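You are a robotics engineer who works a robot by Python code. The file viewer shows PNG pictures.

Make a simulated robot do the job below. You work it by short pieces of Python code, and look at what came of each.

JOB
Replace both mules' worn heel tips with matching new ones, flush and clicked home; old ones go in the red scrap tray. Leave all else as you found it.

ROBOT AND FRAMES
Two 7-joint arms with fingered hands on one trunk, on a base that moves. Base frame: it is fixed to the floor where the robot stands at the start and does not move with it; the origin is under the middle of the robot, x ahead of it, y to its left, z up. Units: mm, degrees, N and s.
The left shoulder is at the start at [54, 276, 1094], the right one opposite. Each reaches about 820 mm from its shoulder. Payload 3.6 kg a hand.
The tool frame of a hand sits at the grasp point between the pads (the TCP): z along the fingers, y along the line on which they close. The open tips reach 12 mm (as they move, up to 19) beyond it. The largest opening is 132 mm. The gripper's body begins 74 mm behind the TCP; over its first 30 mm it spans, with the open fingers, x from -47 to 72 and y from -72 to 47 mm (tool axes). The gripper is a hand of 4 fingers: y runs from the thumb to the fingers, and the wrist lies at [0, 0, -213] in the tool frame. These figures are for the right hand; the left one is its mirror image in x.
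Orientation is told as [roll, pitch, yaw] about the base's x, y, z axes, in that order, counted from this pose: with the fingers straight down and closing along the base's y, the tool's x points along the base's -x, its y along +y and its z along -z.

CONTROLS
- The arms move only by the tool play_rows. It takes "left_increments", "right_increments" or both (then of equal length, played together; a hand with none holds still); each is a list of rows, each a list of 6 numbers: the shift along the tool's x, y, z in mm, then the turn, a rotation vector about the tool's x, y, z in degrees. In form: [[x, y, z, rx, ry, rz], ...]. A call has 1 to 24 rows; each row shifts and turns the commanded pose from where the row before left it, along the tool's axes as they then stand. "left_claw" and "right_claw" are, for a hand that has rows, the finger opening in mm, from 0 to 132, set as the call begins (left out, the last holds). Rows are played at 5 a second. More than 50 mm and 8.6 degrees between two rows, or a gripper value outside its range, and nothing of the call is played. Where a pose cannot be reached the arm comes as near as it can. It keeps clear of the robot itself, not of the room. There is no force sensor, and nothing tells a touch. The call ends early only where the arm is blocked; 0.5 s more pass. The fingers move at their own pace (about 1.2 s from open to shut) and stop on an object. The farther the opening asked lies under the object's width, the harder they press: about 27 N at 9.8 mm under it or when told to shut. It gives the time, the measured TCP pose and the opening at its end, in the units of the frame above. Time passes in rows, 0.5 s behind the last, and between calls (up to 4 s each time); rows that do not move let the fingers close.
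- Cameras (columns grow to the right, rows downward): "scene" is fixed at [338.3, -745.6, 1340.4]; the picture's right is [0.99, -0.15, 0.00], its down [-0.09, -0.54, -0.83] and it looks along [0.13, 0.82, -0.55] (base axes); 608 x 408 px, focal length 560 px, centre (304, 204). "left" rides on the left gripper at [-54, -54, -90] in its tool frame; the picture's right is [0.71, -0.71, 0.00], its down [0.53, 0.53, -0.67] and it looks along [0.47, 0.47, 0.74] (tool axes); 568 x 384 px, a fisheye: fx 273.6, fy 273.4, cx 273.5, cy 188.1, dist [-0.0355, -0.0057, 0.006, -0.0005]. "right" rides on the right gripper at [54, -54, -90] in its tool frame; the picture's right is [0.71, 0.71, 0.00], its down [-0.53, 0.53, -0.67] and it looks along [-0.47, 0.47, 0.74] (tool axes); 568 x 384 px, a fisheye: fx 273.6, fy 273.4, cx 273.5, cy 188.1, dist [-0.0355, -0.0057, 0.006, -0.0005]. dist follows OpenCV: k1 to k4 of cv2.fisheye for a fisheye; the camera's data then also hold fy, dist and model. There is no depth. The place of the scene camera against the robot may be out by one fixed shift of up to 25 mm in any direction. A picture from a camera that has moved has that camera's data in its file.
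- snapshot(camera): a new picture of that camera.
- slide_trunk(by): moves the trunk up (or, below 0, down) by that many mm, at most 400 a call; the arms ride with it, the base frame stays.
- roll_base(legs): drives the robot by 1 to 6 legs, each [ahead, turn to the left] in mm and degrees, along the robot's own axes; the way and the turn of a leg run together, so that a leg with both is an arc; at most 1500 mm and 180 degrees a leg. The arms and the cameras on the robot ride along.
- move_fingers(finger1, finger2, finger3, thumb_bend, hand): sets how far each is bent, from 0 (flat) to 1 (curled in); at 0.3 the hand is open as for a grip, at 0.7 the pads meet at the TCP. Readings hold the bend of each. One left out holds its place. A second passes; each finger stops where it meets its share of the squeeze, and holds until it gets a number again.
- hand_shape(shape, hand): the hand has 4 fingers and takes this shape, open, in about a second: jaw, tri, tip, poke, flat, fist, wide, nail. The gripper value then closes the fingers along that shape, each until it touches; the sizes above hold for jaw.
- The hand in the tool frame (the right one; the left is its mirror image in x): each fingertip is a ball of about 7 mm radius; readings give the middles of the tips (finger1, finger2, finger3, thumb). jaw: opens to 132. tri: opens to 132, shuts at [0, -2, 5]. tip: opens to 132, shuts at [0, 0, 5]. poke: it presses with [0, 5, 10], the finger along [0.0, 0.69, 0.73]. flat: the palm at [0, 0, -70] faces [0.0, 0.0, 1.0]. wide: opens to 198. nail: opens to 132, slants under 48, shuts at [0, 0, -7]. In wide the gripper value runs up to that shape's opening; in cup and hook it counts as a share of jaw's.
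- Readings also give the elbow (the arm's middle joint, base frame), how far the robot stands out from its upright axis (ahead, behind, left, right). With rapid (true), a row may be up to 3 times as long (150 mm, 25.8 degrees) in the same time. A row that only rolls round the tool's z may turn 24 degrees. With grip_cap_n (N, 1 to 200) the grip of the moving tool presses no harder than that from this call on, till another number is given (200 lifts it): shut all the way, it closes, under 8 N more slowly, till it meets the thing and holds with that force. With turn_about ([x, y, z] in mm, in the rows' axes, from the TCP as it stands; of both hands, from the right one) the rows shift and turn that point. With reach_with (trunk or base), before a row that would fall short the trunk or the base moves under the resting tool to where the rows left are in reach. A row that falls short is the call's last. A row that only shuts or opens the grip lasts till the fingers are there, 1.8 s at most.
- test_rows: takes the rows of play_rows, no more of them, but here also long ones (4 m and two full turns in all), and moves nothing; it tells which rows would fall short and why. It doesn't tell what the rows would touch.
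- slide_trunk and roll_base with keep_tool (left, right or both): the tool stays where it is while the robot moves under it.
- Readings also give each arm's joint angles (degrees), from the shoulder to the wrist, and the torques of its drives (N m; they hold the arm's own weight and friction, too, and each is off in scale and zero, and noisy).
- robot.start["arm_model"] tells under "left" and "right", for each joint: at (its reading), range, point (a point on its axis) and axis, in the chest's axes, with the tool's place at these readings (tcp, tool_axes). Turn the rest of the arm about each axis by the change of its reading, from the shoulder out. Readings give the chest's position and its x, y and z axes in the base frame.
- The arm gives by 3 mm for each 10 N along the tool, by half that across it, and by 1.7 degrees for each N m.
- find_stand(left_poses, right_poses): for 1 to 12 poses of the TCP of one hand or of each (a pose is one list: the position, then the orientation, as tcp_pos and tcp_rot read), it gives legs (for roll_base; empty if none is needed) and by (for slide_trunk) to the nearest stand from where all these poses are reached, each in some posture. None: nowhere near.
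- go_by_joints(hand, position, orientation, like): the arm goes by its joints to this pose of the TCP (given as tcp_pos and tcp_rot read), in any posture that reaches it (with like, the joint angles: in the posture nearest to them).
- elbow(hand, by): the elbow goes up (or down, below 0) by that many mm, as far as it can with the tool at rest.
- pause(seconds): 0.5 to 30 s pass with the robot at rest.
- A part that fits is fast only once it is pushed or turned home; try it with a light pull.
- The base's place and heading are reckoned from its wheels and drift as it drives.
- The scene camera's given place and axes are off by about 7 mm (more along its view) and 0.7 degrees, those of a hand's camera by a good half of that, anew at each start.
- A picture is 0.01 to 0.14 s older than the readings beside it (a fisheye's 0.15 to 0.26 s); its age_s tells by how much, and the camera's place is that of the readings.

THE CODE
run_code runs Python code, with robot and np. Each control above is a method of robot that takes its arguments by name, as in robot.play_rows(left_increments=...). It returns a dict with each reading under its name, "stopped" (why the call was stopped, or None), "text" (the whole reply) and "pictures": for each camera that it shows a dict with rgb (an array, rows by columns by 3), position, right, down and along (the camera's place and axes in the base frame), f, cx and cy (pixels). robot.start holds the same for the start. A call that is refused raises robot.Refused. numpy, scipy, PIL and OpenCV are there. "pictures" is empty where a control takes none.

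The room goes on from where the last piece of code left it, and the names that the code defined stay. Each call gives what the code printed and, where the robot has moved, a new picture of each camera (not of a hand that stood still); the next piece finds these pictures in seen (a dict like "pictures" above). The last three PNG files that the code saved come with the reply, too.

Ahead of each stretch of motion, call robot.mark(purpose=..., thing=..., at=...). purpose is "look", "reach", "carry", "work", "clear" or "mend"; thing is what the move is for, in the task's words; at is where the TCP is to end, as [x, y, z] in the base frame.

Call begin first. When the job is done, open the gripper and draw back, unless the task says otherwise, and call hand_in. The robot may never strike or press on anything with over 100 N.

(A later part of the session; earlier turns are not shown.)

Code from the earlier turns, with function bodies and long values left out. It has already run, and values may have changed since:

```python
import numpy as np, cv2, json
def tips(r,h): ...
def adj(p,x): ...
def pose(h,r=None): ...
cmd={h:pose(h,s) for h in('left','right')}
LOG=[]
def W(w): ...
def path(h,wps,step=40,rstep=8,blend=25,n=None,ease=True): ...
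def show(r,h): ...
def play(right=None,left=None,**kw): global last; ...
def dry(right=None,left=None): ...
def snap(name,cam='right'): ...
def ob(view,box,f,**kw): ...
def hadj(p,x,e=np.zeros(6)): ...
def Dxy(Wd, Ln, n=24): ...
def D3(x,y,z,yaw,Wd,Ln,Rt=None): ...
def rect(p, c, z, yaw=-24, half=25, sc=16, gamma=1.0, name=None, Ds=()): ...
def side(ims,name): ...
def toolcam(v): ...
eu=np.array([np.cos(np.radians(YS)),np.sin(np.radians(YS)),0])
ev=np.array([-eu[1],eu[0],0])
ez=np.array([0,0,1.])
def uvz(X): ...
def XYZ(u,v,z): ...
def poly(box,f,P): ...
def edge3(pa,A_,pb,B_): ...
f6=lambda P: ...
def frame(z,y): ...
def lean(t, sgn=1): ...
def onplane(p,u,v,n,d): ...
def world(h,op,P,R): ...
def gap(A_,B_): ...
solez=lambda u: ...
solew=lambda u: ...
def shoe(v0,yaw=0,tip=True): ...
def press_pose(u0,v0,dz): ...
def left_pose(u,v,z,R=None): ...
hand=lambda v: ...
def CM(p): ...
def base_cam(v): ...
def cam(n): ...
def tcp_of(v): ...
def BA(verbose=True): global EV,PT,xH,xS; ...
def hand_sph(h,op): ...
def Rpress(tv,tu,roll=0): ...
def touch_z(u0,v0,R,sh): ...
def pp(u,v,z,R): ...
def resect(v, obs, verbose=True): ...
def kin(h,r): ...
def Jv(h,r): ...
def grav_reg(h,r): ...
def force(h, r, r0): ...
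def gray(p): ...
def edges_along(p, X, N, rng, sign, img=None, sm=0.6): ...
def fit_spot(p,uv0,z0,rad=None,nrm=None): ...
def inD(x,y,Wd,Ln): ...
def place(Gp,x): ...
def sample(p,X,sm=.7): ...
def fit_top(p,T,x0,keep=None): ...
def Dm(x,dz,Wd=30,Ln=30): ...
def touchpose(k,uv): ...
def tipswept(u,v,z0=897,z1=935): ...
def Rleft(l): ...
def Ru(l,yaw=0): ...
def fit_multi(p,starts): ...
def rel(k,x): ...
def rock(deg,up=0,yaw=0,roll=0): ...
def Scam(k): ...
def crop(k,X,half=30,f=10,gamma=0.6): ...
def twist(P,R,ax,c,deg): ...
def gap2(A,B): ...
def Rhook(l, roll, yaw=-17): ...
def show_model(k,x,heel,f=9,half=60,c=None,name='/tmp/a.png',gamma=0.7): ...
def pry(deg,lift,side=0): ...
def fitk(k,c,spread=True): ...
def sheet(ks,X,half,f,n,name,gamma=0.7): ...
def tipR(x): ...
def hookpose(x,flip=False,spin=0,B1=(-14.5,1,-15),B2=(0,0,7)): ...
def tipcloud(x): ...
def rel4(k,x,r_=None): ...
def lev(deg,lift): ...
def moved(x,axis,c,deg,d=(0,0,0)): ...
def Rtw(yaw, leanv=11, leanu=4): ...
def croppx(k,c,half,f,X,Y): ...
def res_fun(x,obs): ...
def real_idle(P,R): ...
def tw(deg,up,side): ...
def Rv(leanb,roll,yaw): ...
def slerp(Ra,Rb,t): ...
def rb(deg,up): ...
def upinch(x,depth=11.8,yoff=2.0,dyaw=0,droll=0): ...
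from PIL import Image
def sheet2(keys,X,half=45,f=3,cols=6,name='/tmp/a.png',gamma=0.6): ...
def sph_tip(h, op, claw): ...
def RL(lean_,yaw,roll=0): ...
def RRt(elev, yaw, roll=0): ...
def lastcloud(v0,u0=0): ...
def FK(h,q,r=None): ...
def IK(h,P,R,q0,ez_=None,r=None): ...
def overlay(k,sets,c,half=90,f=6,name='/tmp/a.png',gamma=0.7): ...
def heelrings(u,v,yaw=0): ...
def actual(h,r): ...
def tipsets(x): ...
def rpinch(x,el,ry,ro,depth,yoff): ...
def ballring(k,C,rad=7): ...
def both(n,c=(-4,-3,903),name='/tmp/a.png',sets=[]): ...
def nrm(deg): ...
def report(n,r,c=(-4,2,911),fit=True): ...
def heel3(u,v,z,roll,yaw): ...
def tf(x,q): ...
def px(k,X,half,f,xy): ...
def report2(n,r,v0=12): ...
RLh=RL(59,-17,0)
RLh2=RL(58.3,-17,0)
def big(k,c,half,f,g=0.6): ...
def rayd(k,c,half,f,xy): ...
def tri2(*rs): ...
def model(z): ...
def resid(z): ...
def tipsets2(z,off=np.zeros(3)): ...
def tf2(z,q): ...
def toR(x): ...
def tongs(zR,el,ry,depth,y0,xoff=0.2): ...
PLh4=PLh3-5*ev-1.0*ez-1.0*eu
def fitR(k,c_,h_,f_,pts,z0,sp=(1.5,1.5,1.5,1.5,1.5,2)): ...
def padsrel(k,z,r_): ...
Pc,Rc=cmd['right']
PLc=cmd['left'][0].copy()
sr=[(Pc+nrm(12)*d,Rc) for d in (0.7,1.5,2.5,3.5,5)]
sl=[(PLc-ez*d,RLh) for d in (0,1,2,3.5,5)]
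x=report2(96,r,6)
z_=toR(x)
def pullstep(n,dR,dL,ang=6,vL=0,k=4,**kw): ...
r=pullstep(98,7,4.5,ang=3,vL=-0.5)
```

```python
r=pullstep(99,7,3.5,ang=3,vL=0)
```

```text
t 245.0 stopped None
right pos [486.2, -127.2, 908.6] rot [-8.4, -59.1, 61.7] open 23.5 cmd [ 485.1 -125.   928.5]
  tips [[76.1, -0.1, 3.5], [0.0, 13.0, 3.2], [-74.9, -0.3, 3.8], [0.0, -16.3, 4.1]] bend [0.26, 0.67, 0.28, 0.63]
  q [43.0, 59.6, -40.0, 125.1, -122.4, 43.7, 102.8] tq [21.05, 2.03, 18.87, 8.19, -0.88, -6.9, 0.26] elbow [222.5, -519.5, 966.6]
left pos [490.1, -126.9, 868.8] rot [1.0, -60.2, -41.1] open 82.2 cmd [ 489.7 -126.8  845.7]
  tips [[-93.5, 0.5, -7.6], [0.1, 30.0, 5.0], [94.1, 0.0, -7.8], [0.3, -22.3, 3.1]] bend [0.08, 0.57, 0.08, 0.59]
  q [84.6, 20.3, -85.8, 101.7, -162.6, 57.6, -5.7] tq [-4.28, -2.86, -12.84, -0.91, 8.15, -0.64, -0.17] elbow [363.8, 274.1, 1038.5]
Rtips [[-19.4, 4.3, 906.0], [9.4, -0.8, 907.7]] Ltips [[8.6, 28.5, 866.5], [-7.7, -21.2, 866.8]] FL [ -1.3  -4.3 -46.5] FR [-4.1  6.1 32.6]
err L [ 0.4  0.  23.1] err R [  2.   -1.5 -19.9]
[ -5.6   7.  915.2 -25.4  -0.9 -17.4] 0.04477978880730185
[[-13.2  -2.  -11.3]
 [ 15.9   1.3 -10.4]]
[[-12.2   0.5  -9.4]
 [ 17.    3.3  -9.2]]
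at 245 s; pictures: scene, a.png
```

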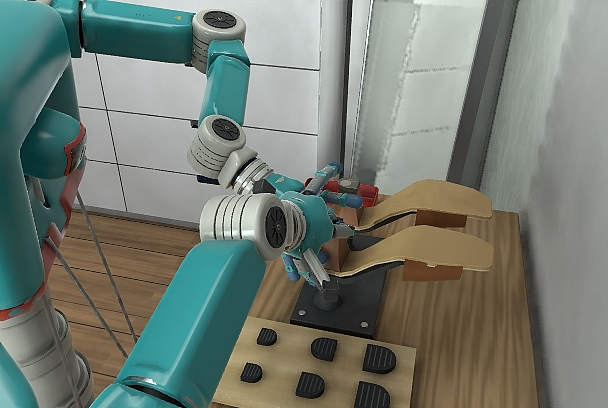

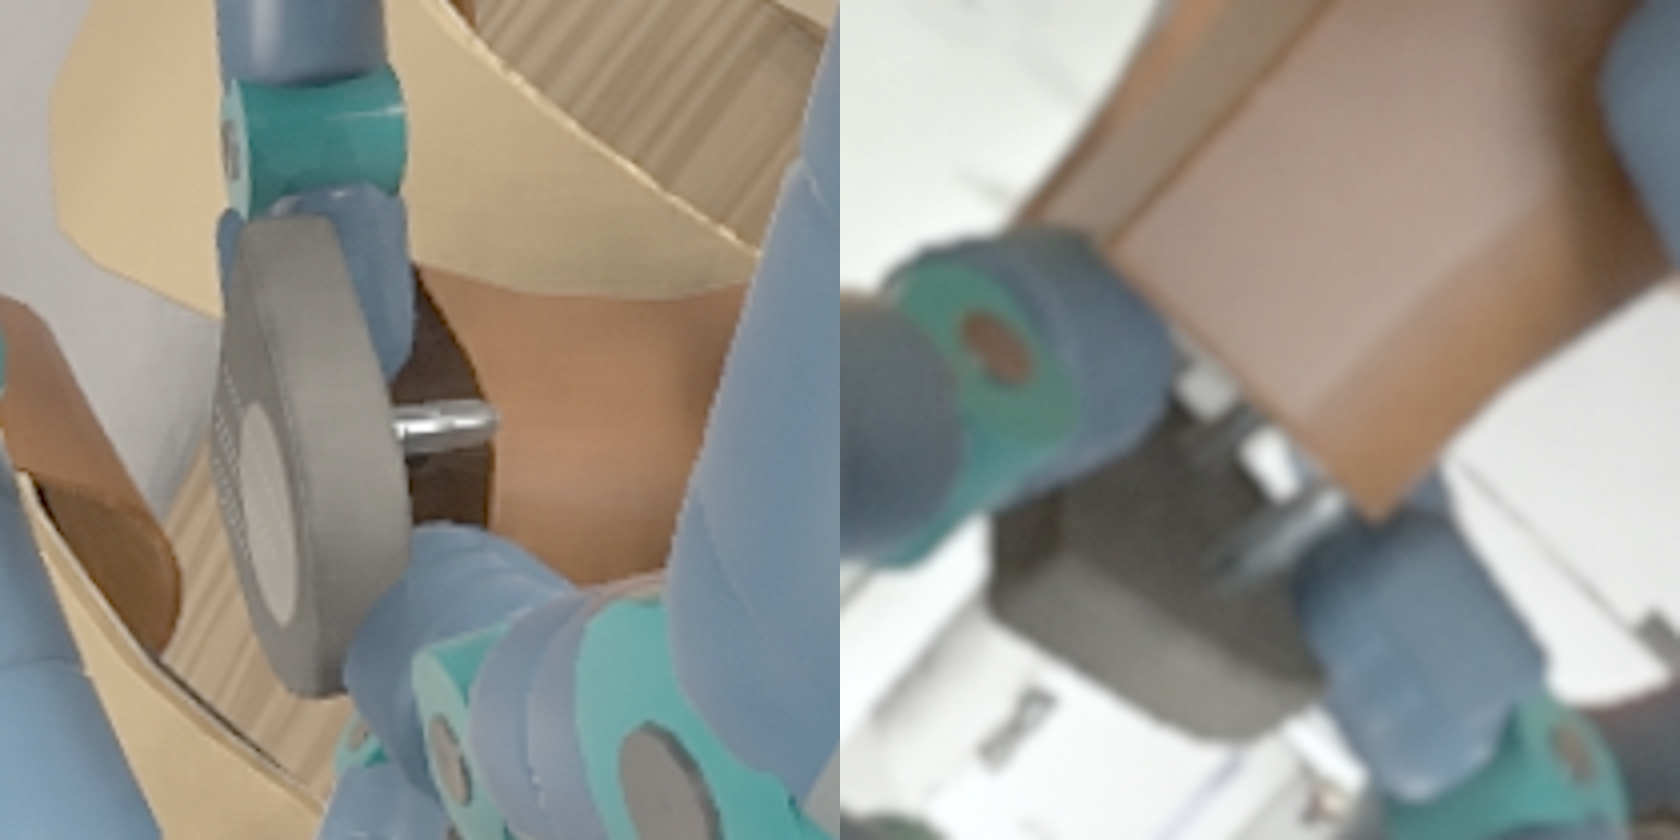

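```python
robot.mark(purpose='work',thing='jammed old tip of the near mule, steady pull',at=cmd['right'][0].round(1).tolist())
r=robot.pause(seconds=10); last=r; LOG.append(r); show(r,['right','left'])
x=report2(100,r,7)
Image.fromarray(np.vstack([np.hstack([big(k,(-6,4,905),55,7) for k in ks]) for ks in (('L99','L100'),('v99','v100'))])).save('/tmp/a.png')
```

```text
t 255.0 stopped None
right pos [484.4, -128.3, 909.1] rot [-8.4, -59.1, 61.7] open 21.2 cmd [ 485.1 -125.   928.5]
  tips [[76.1, -0.1, 3.5], [0.2, 12.8, 3.8], [-74.9, -0.3, 3.8], [-0.3, -17.1, 4.6]] bend [0.26, 0.66, 0.28, 0.63]
  q [43.1, 59.6, -39.9, 125.2, -122.3, 43.8, 102.9] tq [20.64, 2.34, 18.57, 7.78, -0.97, -6.9, 0.24] elbow [222.5, -519.5, 966.6]
left pos [490.4, -126.8, 868.6] rot [1.1, -60.3, -41.3] open 82.2 cmd [ 489.7 -126.8  845.7]
  tips [[-93.5, 0.5, -7.6], [0.1, 30.0, 5.0], [94.1, 0.0, -7.8], [0.0, -21.5, 1.8]] bend [0.08, 0.56, 0.08, 0.59]
  q [84.7, 20.3, -85.8, 101.6, -162.6, 57.5, -5.8] tq [-4.35, -3.29, -12.63, -0.68, 8.16, -0.69, -0.13] elbow [363.8, 274.1, 1038.5]
Rtips [[-20.3, 2.9, 906.0], [9.1, -2.1, 908.3]] Ltips [[8.9, 28.7, 866.3], [-8.2, -20.0, 867.5]] FL [ -1.7  -4.5 -46.2] FR [-3.4  6.6 31.9]
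err L [ 0.6  0.2 22.9] err R [  0.8  -3.2 -19.4]
[ -5.    8.5 915.5 -26.   -0.3 -17.1] 0.054027192766789814
[[-13.8  -4.5 -13. ]
 [ 15.9  -1.4 -11.3]]
at 255 s; pictures: scene, a.png
```

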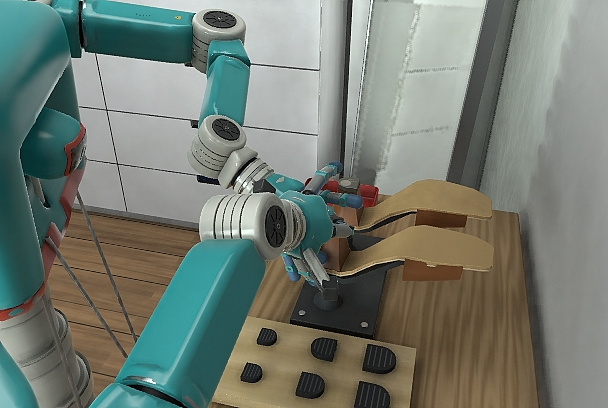

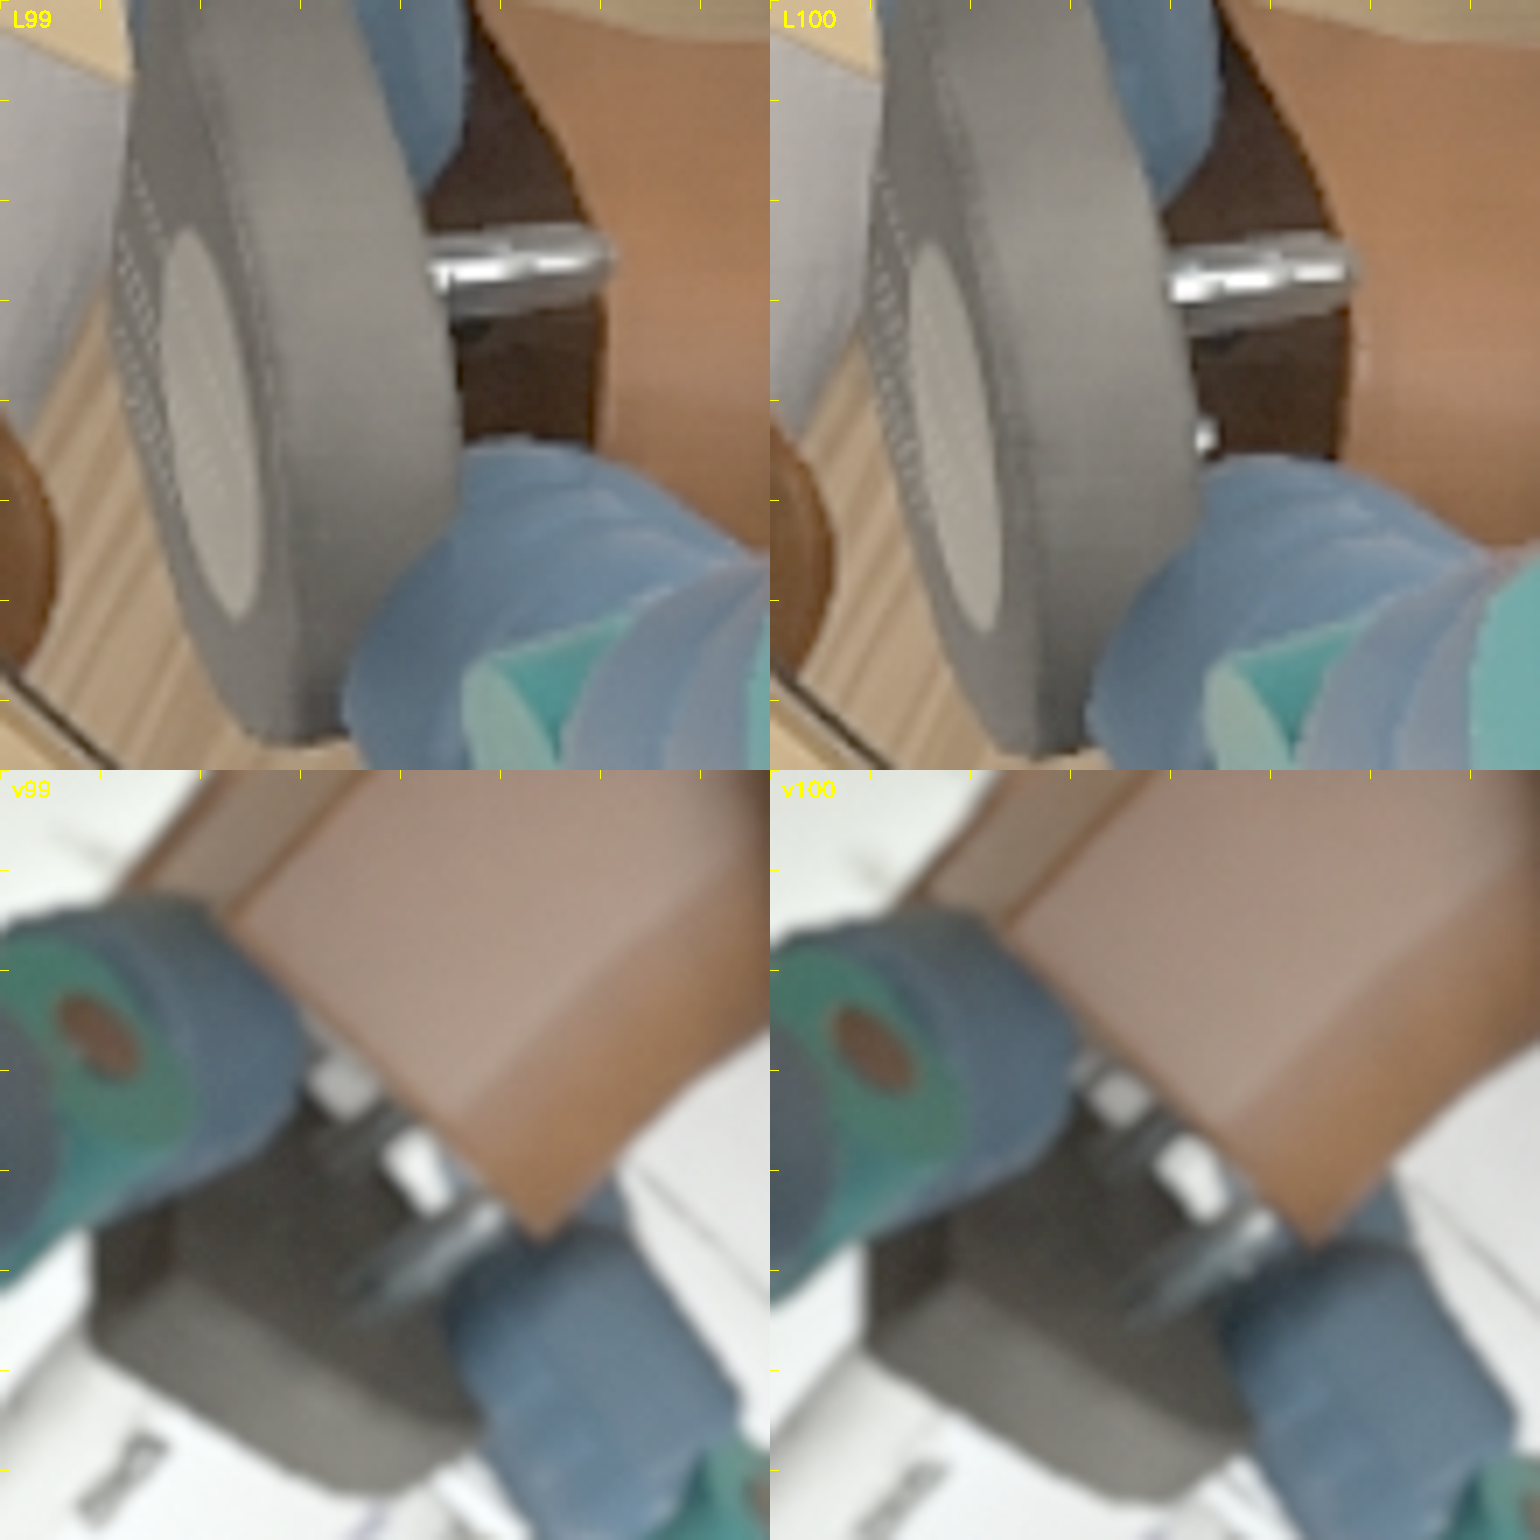

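```python
def twiststep(n,deg,k=None,dR=0,dL=0,xL=None,**kw):
    Pc,Rc=cmd['right']; Pm,Rm_=pose('right'); PLc,RLc=cmd['left']
    Rq=tipR(xL); Cp=tips(last,'right')[[1,3]].mean(0); ax=Rq[:,2]; c_=Cp+Rq[:,1]*7.5-Rq[:,0]*1.0
    k=k or int(np.ceil(abs(deg)/5))+1
    ts=np.cumsum([.5]+[1]*(k-2)+[.5]); ts=ts/ts[-1]; sr=[]
    for t in ts:
        Pn,_=twist(Pm,Rm_,ax,c_,deg*t); _,Rn=twist(Pc,Rc,ax,c_,deg*t); sr.append((Pn+(Pc-Pm)+ez*dR*t,Rn))
    sl=[(PLc-ez*dL*t,RLc) for t in ts]
    if not dry(right=sr,left=sl): return None
    robot.mark(purpose='work',thing='jammed old tip of the near mule, twisted loose',at=sr[-1][0].round(1).tolist())
    r=play(right=sr,left=sl,**kw); report(n,r,fit=False); return r
xL=np.array([-5.3,7.5,915,-25.5,-2,-18.])
r=twiststep(101,18,dR=-3,dL=-2,xL=xL)
Image.fromarray(np.hstack([big(k,(-6,4,905),80,5) for k in ('L100','L101')])).save('/tmp/b.png')
```

```text
t 256.5 stopped None
right pos [486.4, -130.8, 910.2] rot [6.5, -59.9, 65.0] open 23.2 cmd [ 488.1 -127.2  925.8]
  tips [[76.1, -0.1, 3.5], [0.2, 15.8, 5.1], [-74.9, -0.3, 3.8], [0.2, -15.6, 4.7]] bend [0.26, 0.65, 0.28, 0.63]
  q [47.1, 60.7, -41.1, 111.2, -79.5, 42.8, 63.4] tq [20.15, 2.01, 17.1, 6.36, 5.0, -5.2, 0.23] elbow [235.8, -518.9, 984.1]
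left pos [489.6, -127.5, 866.5] rot [0.7, -60.0, -40.9] open 81.5 cmd [ 489.7 -126.8  847.7]
  tips [[-93.5, 0.5, -7.6], [-0.1, 31.5, 5.4], [94.1, 0.0, -7.8], [-0.4, -20.9, 0.8]] bend [0.08, 0.56, 0.08, 0.59]
  q [84.5, 20.3, -85.9, 101.6, -162.4, 57.4, -5.7] tq [-2.38, -4.29, -10.64, -0.13, 7.18, -1.05, -0.28] elbow [364.8, 273.5, 1038.7]
Rtips [[-21.9, -1.2, 908.4], [9.4, 1.0, 906.8]] Ltips [[9.3, 29.1, 864.1], [-9.1, -20.2, 866.3]] FL [ -0.7  -6.7 -42. ] FR [-10.6   3.8  32.4]
err L [ 0.2 -0.8 18.8] err R [ -0.1  -4.  -15.6]
at 256 s; pictures: scene, right, a.png, b.png
```

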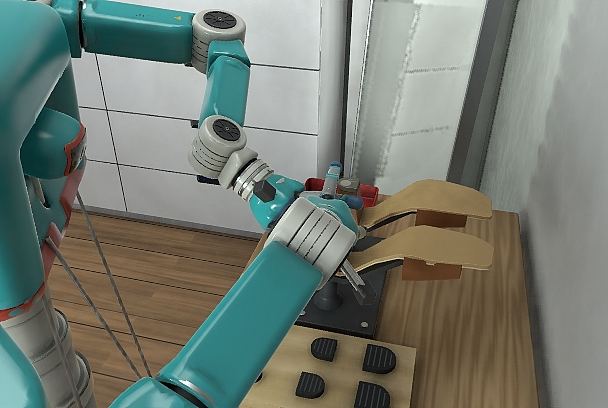

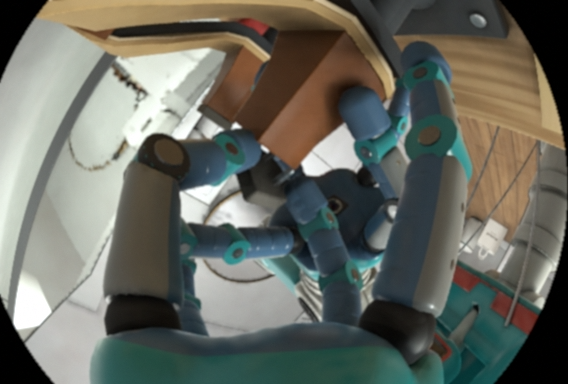

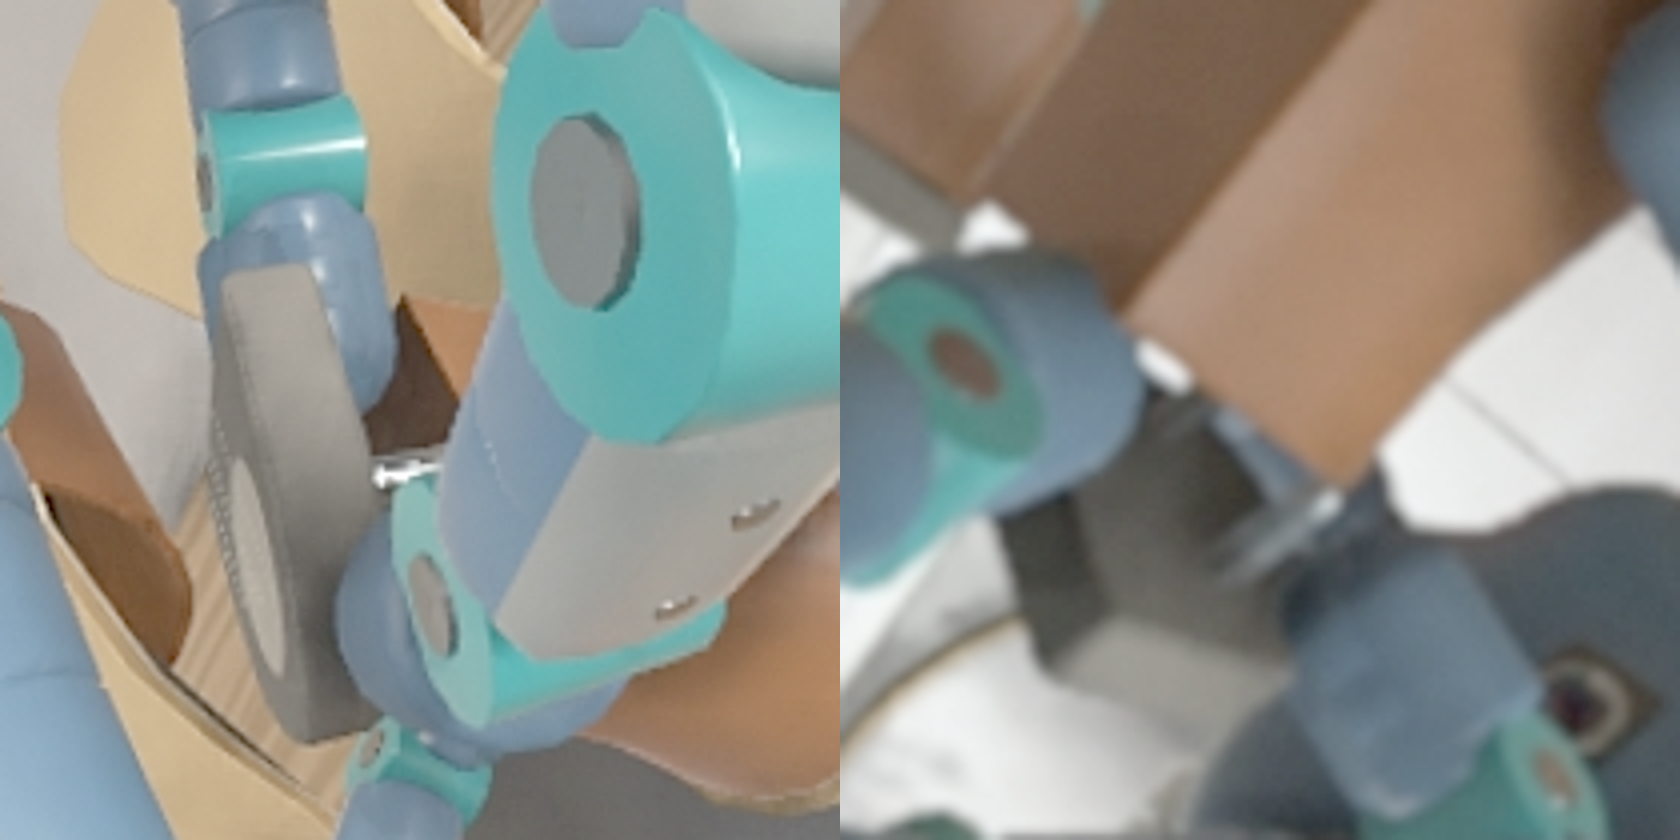

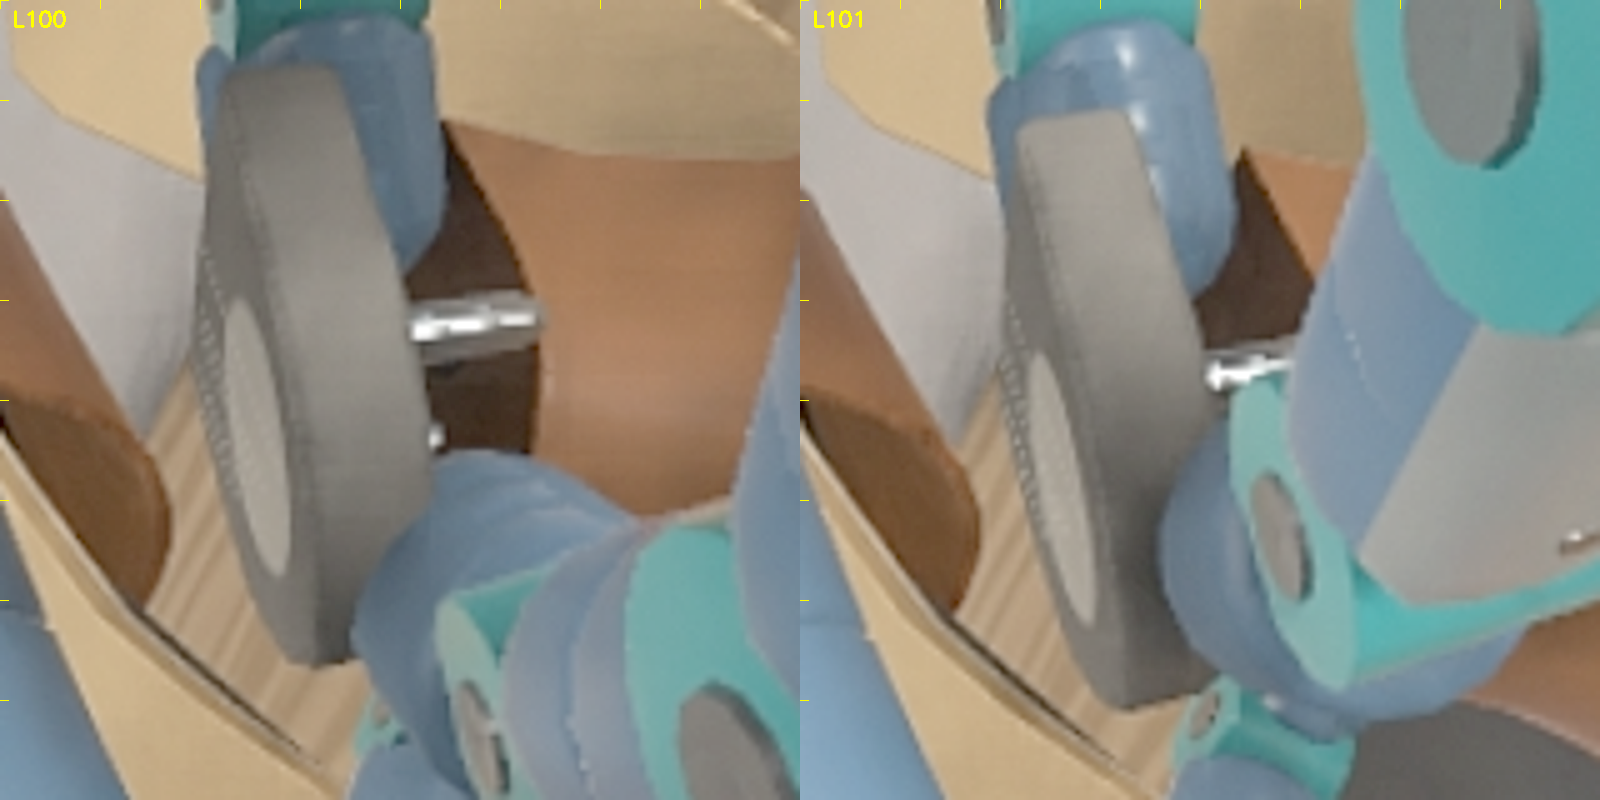

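```python
Pc,Rc=cmd['right']; Pm,Rm_=pose('right'); PLc,RLc=cmd['left']
tgtR=Pm-ez*7.5; tgtL=PLh4-1.5*ez
ts=(.15,.45,.75,1)
robot.mark(purpose='mend',thing='jammed old tip of the near mule, pull taken off',at=tgtR.round(1).tolist())
r=play(right=[(Pc+(tgtR-Pc)*t,Rc) for t in ts],left=[(PLc+(tgtL-PLc)*t,slerp(RLc,RLh,t)) for t in ts])
Pc,Rc=cmd['right']
sr=[(Pc,Rc)]+[(Pc-Rc[:,2]*d+eu*d*0.1,Rc) for d in (2,7,14,20)]
r=play(right=sr,right_claw=40); rr1=r
x=report2(102,r,7)
```

```text
t 257.8 stopped None
right pos [487.1, -130.5, 905.3] rot [5.8, -62.3, 66.0] open 25.3 cmd [ 486.4 -130.8  902.7]
  tips [[88.2, -0.4, -2.9], [0.2, 16.8, 4.3], [-87.7, 0.8, -3.6], [-0.1, -16.3, 2.4]] bend [0.13, 0.64, 0.14, 0.62]
  q [44.8, 60.0, -40.1, 110.7, -77.9, 41.3, 59.6] tq [7.92, 6.78, 5.82, 0.97, 1.06, -0.6, 0.25] elbow [228.3, -516.2, 978.2]
left pos [490.5, -124.4, 867.5] rot [0.5, -59.3, -40.8] open 82.1 cmd [ 490.5 -124.9  864.7]
  tips [[-93.5, 0.5, -7.6], [0.5, 29.5, 5.0], [94.1, 0.0, -7.8], [-0.5, -20.9, 2.2]] bend [0.08, 0.57, 0.08, 0.59]
  q [84.7, 20.7, -85.8, 101.6, -161.3, 56.9, -6.3] tq [9.25, -0.49, 3.0, 1.62, 0.9, -0.66, -0.14] elbow [361.4, 278.5, 1039.9]
t 259.8 stopped None
right pos [481.8, -148.8, 913.6] rot [7.4, -61.9, 64.6] open 39.1 cmd [ 483.1 -148.6  912. ]
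  tips [[96.4, 0.2, -9.5], [-0.3, 27.3, 4.9], [-96.5, 0.5, -8.5], [0.0, -26.6, 6.4]] bend [0.06, 0.58, 0.05, 0.58]
  q [43.4, 62.6, -37.7, 111.5, -74.3, 42.8, 57.9] tq [8.03, 8.56, 5.03, 0.83, 0.12, -0.49, -0.02] elbow [216.8, -525.1, 981.6]
Rtips [[-30.2, -20.5, 913.2], [23.2, -14.5, 909.0]] Ltips [[7.9, 30.3, 864.5], [-7.2, -18.9, 864.9]] FL [-3.  -1.7 -4.2] FR [0. 0. 0.]
err L [0.  0.2 2.6] err R [-1.1 -0.7  1.6]
[ -7.3   7.5 911.5 -24.3  -2.7 -19.4] 0.033770852753113104
[[-12.8 -31.8 -11.6]
 [ 35.2  -7.2 -11.6]]
at 260 s; pictures: scene, right, a.png
```

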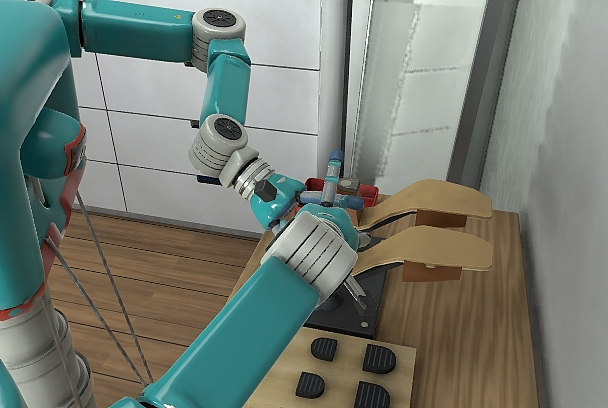

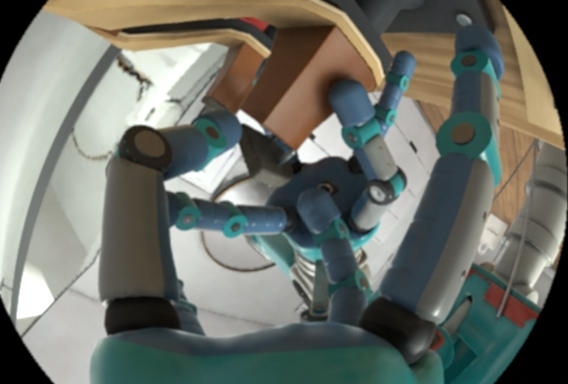

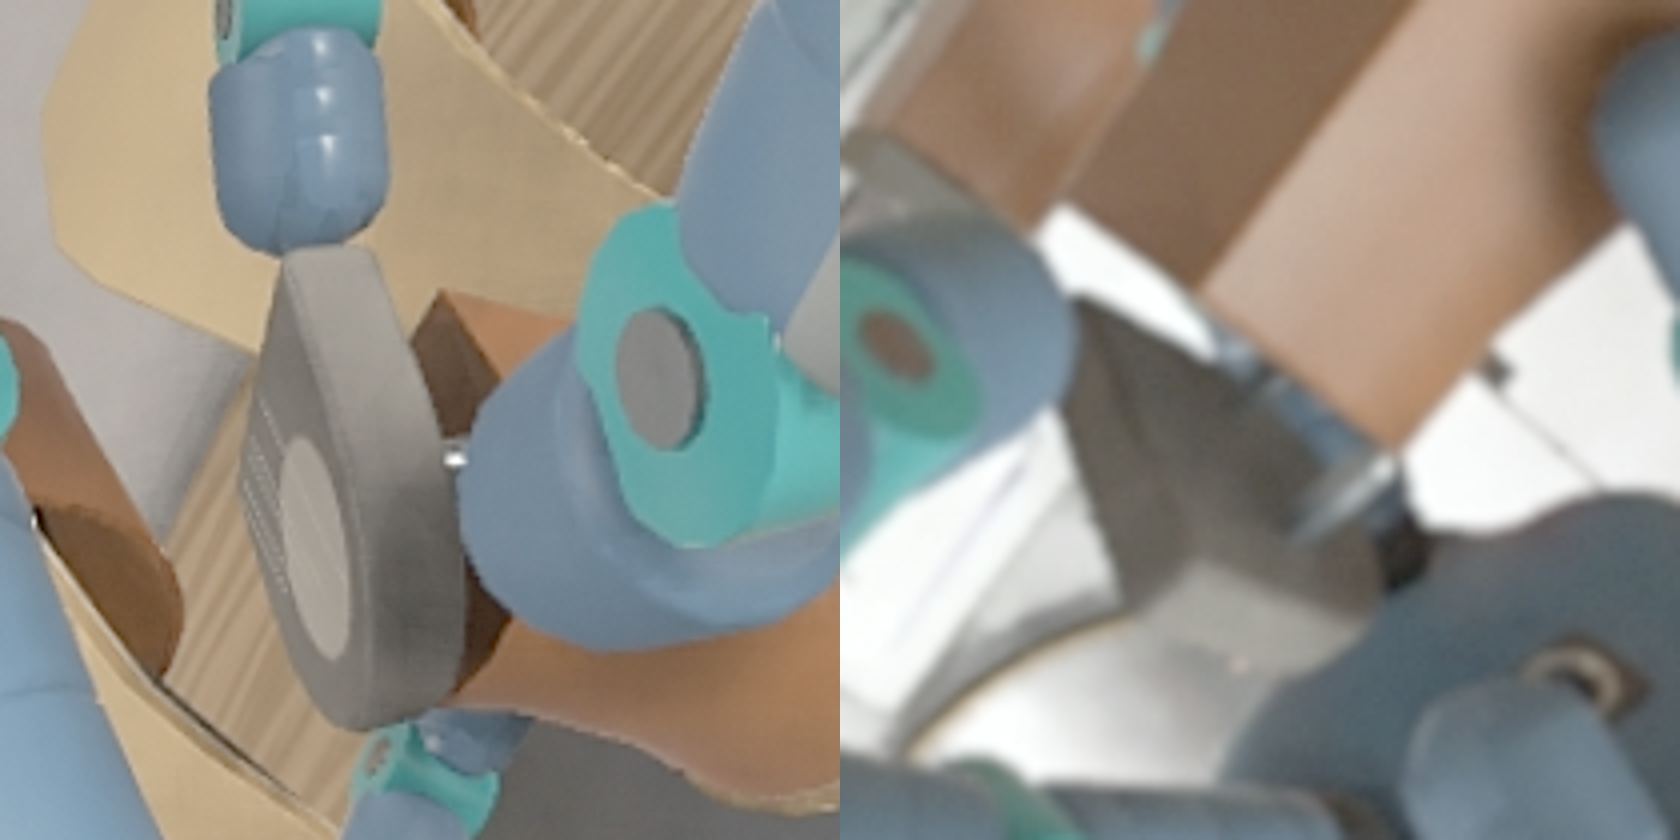

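```python
z102=toR(np.array([-7.3,7.3,911.2,-23.5,-2.7,-19.4]))
Ph,Rh=tongs(z102,24,-7,-9.0,-11.0,xoff=4.0); Ph=Ph-np.array([0,-0.3,1.5])
AL=actual('left',last); Tq=tipcloud(np.r_[z102[:2],z102[2]-1.2,z102[3:]])
Pc,Rc=cmd['right']
sr=path('right',[[*(Pc+ez*10-ev*6),slerp(Rc,Rh,.25)],[*(Ph-Rh[:,2]*14+2*ez),slerp(Rc,Rh,.8)],[*Ph,Rh]],step=7,rstep=5,blend=4)
for i,s in enumerate(sr):
    op=max(2,40-20*i); B=world('right',[178,op,178,op],*s); print(np.round(uvz(s[0]+5*s[1][:,2]),1),gap2(B,AL)[:3],gap2(B,Tq)[0])
print('pressed',gap2(world('right',[178,2,178,2],Ph-8*nrm(22),Rh),AL)[:3])
if dry(right=sr):
    robot.mark(purpose='reach',thing='raised edge of the jammed old tip',at=Ph.round(1).tolist())
    r=play(right=sr,right_claw=3); rr1=r
    x=report2(103,r,7); z_=toR(x); print(np.round((tips(r,'right')[[1,3]]-tf2(z_,(0,0,0)))@tipR(z_),1))
```

```text
[ -2.  -18.9 912.3] (14.1, 19, 82) 9.9
[ -2.  -21.8 917.6] (14.1, 19, 82) 8.1
[ -3.8 -21.3 922.2] (12.3, 19, 82) 3.3
[ -7.1 -18.  926.3] (5.1, 19, 82) 2.4
[ -9.9 -14.5 929.4] (-1.2, 19, 82) 3.9
[-10.1  -9.7 927.9] (-2.5, 19, 82) 2.4
[ -9.3  -4.4 924.7] (-1.7, 18, 82) 0.6
[ -9.   -1.8 923.1] (-1.1, 18, 82) 0.3
pressed (5.5, 18, 82)
t 261.9 stopped None
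right pos [481.3, -131.7, 927.5] rot [-6.4, -65.8, 66.2] open 4.4 cmd [ 482.  -131.2  925.2]
  tips [[97.3, -0.1, -10.3], [-0.6, 7.2, 5.2], [-92.8, 0.1, -6.0], [-0.1, -8.3, 5.1]] bend [0.05, 0.69, 0.08, 0.69]
  q [44.1, 65.2, -41.9, 122.9, -106.1, 30.8, 89.0] tq [7.31, 8.31, 4.93, 0.49, 0.01, -0.52, -0.08] elbow [214.6, -532.0, 989.2]
Rtips [[-16.6, -1.4, 925.6], [-1.2, -3.2, 925.9]] Ltips [[7.9, 30.1, 864.5], [-7.3, -19.0, 864.9]] FL [-2.2 -2.2 -4.8] FR [0. 0. 0.]
err L [-0.1  0.1  2.6] err R [-0.5 -0.8  2.3]
[ 549.3  256.8  582.8 -957.4  139.4 -199.2] 0.12693067399090185
[[-428.2  519.7  224.1]
 [-413.7  514.7  226.9]]
[[-425.7  521.8  217. ]
 [-411.3  516.9  219.8]]
at 262 s; pictures: scene, right, a.png
```

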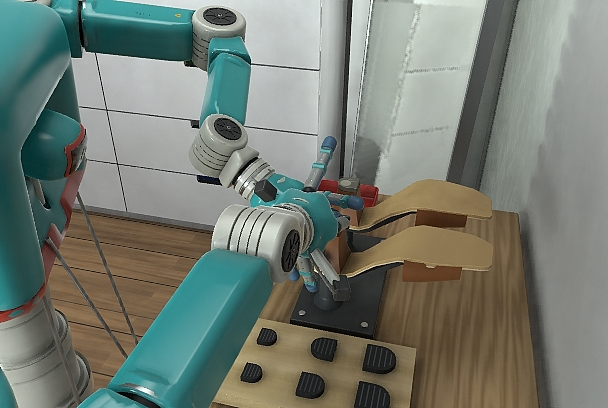

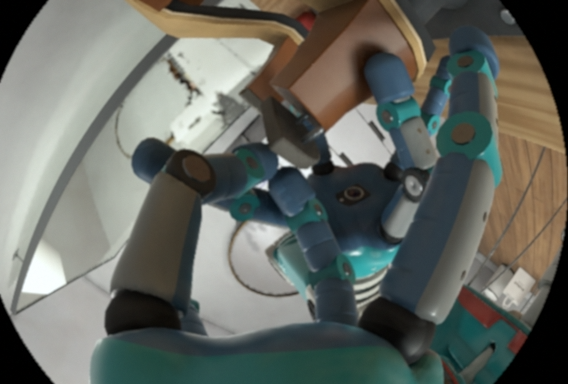

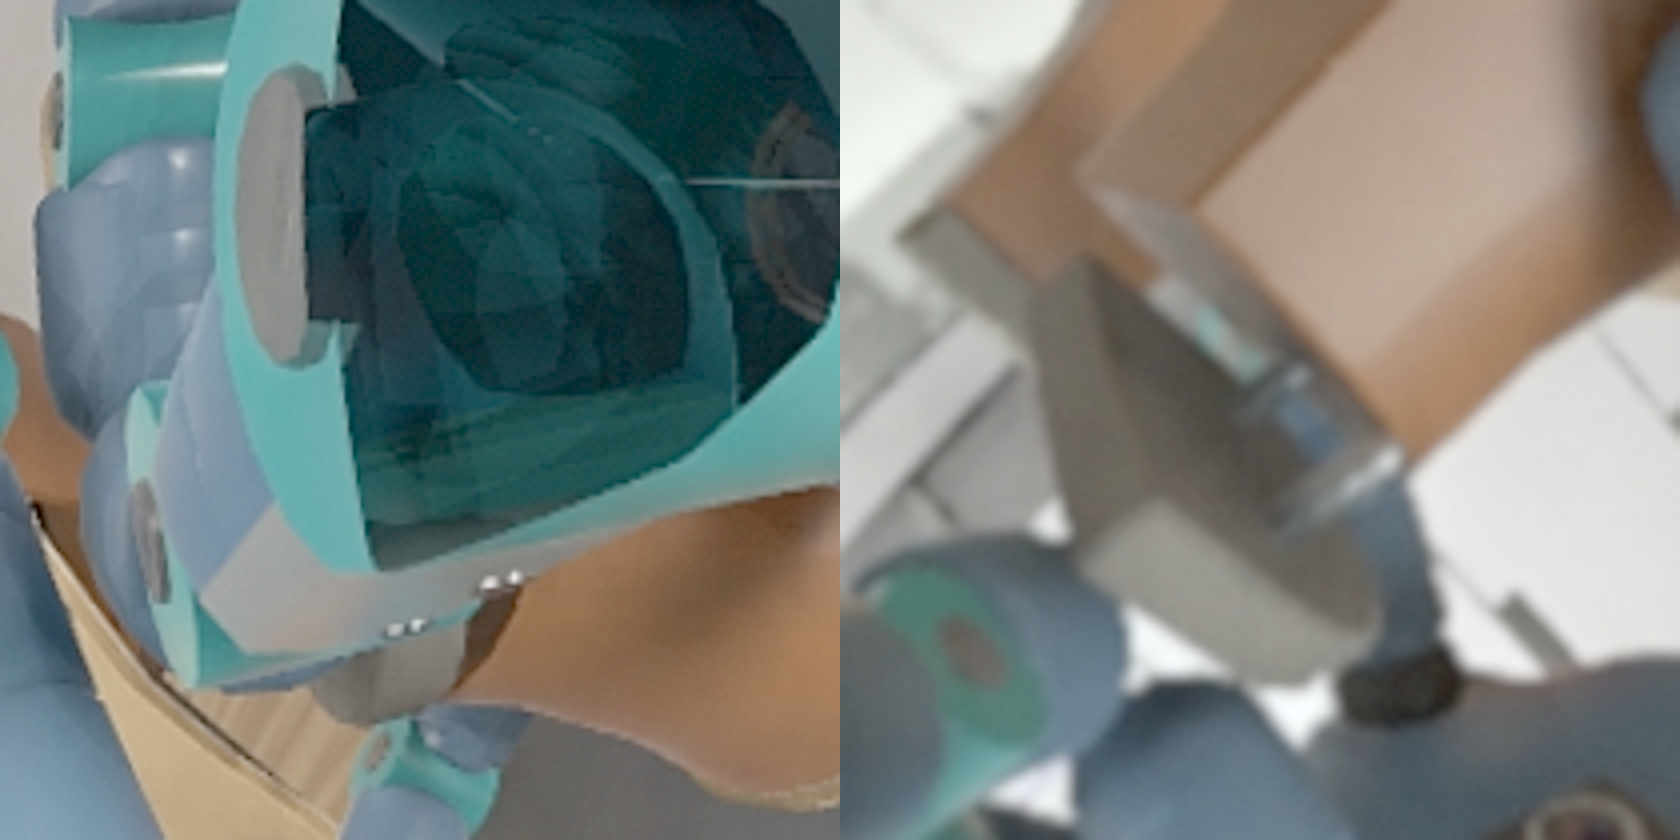

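```python
def pushstep(n,dR,dL,ang=20,vL=0,k=5,**kw):
    Pc,Rc=cmd['right']; PLc,RLc=cmd['left']
    ts=np.cumsum([.5]+[1]*(k-2)+[.5]); ts=ts/ts[-1]
    sr=[(Pc-nrm(ang)*dR*t,Rc) for t in ts]; sl=[(PLc+(-ez*dL+ev*vL)*t,slerp(RLc,RLh2,t)) for t in ts]
    robot.mark(purpose='work',thing='raised edge of the jammed old tip, pressed level',at=sr[-1][0].round(1).tolist())
    r=play(right=sr,left=sl,**kw); report(n,r,fit=False); return r
r=pushstep(104,19,9,ang=18,vL=4,k=6)
```

```text
t 263.7 stopped None
right pos [480.5, -133.8, 920.5] rot [-8.2, -66.9, 67.8] open 2.1 cmd [ 479.6 -136.6  907.1]
  tips [[96.0, -0.6, -9.0], [0.3, 7.2, 4.8], [-92.8, 0.1, -6.0], [-0.1, -9.1, 6.1]] bend [0.05, 0.7, 0.08, 0.69]
  q [42.0, 65.2, -41.9, 122.6, -106.1, 28.3, 86.7] tq [0.9, 9.69, -1.8, -0.84, 0.14, 2.54, -0.07] elbow [206.6, -535.6, 982.8]
left pos [491.0, -123.6, 864.8] rot [1.9, -59.3, -42.4] open 82.7 cmd [ 492.2 -121.3  855.7]
  tips [[-93.5, 0.5, -7.6], [0.2, 26.8, 5.1], [94.1, 0.0, -7.8], [-0.5, -24.2, 4.4]] bend [0.08, 0.58, 0.08, 0.59]
  q [85.8, 20.8, -86.8, 101.3, -161.1, 56.4, -5.9] tq [4.63, 1.66, -1.87, -0.12, 3.72, 0.38, 0.23] elbow [364.7, 275.5, 1041.4]
Rtips [[-16.5, -4.3, 918.0], [-0.1, -4.6, 918.7]] Ltips [[7.4, 28.7, 862.5], [-7.5, -20.0, 862.6]] FL [ -6.8   3.5 -17.9] FR [ -1.8  -3.6 -14. ]
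err L [-0.1 -2.6  9.1] err R [-0.4  2.9 13.4]
at 264 s; pictures: scene, right, a.png
```

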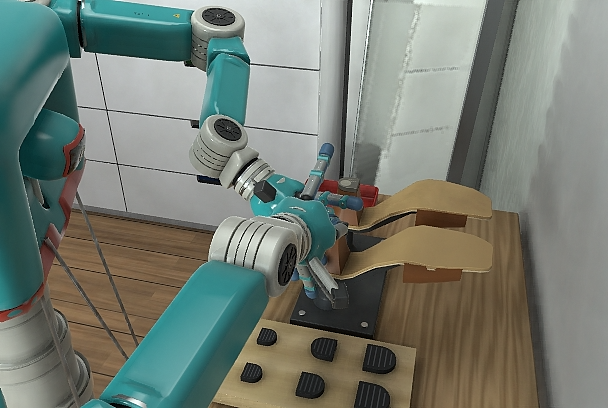

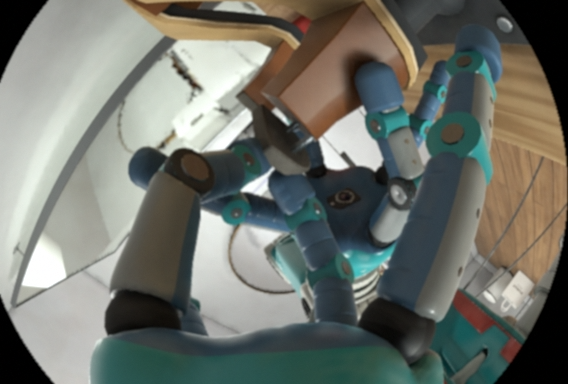

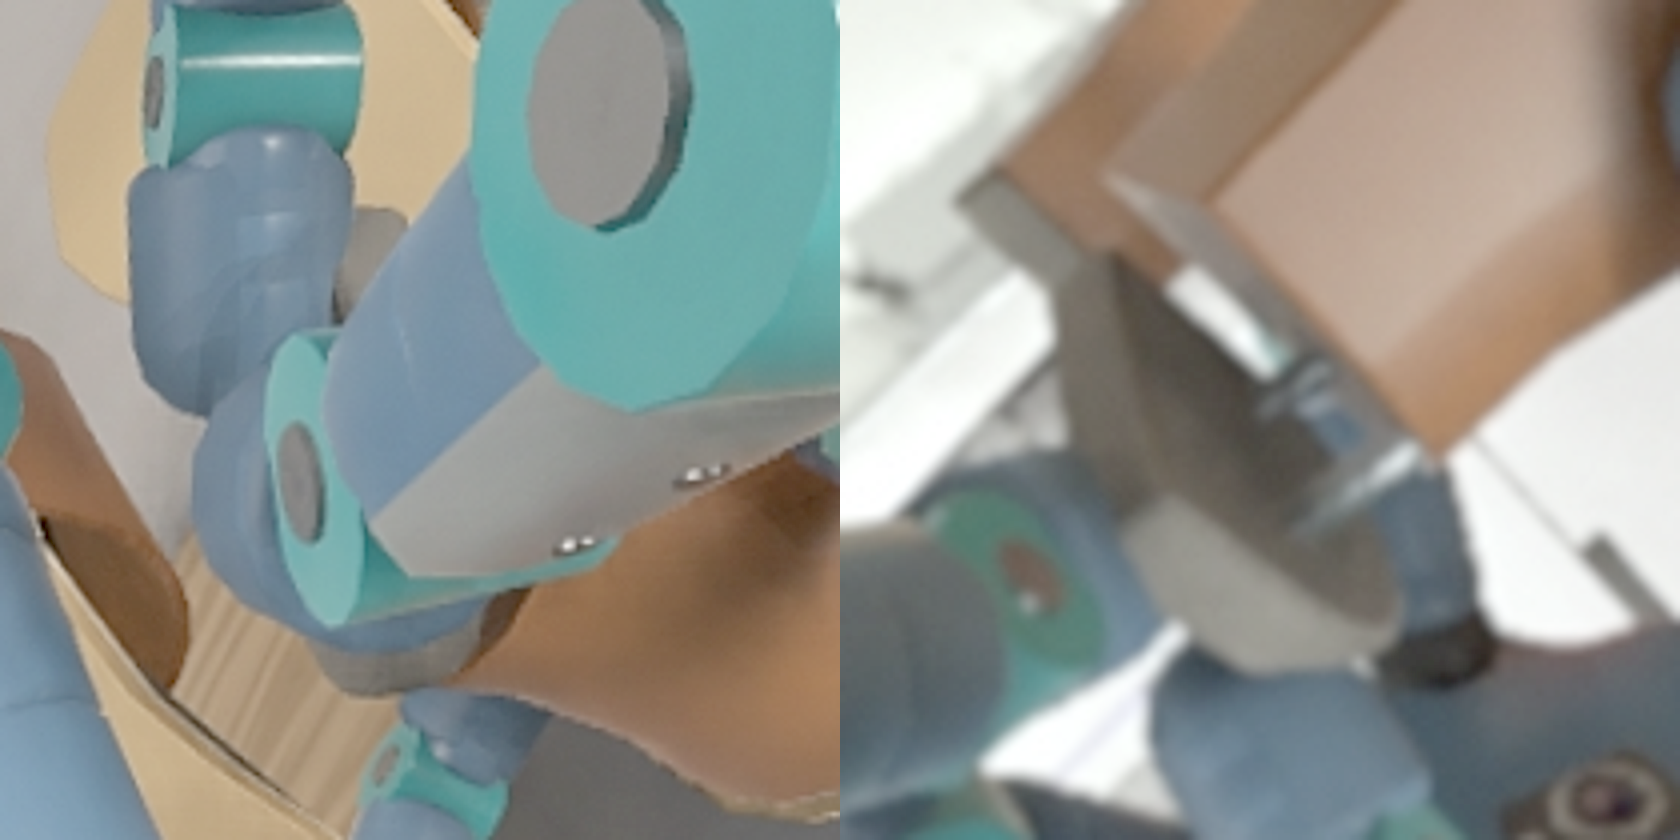

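```python
import inspect
snap('L200','left'); snap('v200','right'); snap('s200','scene')
im=both(200)
Image.fromarray(cam('s200')['rgb']).resize((1216,816),Image.LANCZOS).save('/tmp/b.png')
Image.fromarray(np.hstack([cam('L200')['rgb'],cam('v200')['rgb']])).resize((1704,576),Image.LANCZOS).save('/tmp/c.png')
print(last['text'])
```

```text
clock: 263.7
left_tcp_pos: [491.0, -123.6, 864.8]
left_tcp_rot: [1.9, -59.3, -42.4]
left_opening: 82.7
left_shape: fingers
left_bend: [0.08, 0.58, 0.08, 0.59]
left_fingertips: [[-93.5, 0.5, -7.6], [0.2, 26.8, 5.1], [94.1, 0.0, -7.8], [-0.5, -24.2, 4.4]]
left_joint angles: [85.8, 20.8, -86.8, 101.3, -161.1, 56.4, -5.9]
left_joint torques: [4.63, 1.66, -1.87, -0.12, 3.72, 0.38, 0.23]
left_elbow: [364.7, 275.5, 1041.4]
right_tcp_pos: [480.5, -133.8, 920.5]
right_tcp_rot: [-8.2, -66.9, 67.8]
right_opening: 2.1
right_shape: tip
right_bend: [0.05, 0.7, 0.08, 0.69]
right_fingertips: [[96.0, -0.6, -9.0], [0.3, 7.2, 4.8], [-92.8, 0.1, -6.0], [-0.1, -9.1, 6.1]]
right_joint angles: [42.0, 65.2, -41.9, 122.6, -106.1, 28.3, 86.7]
right_joint torques: [0.9, 9.69, -1.8, -0.84, 0.14, 2.54, -0.07]
right_elbow: [206.6, -535.6, 982.8]
left joints allow a turn about the tool's z of: [210.0, -200.0]
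right joints allow a turn about the tool's z of: [120.0, -320.0]
trunk travel left (down, up): [-348.0, 328.0]
robot x, y, heading: [1.0, 1.2, 0.1]
stands out: [531.0, 261.0, 354.0, 606.0]
chest position: [12.5, 0.6, 1069.3]
chest axes: [[0.998, 0.0, -0.063], [0.0, 1.0, -0.0003], [0.063, 0.0003, 0.998]]
at 264 s; pictures: a.png, b.png, c.png
```

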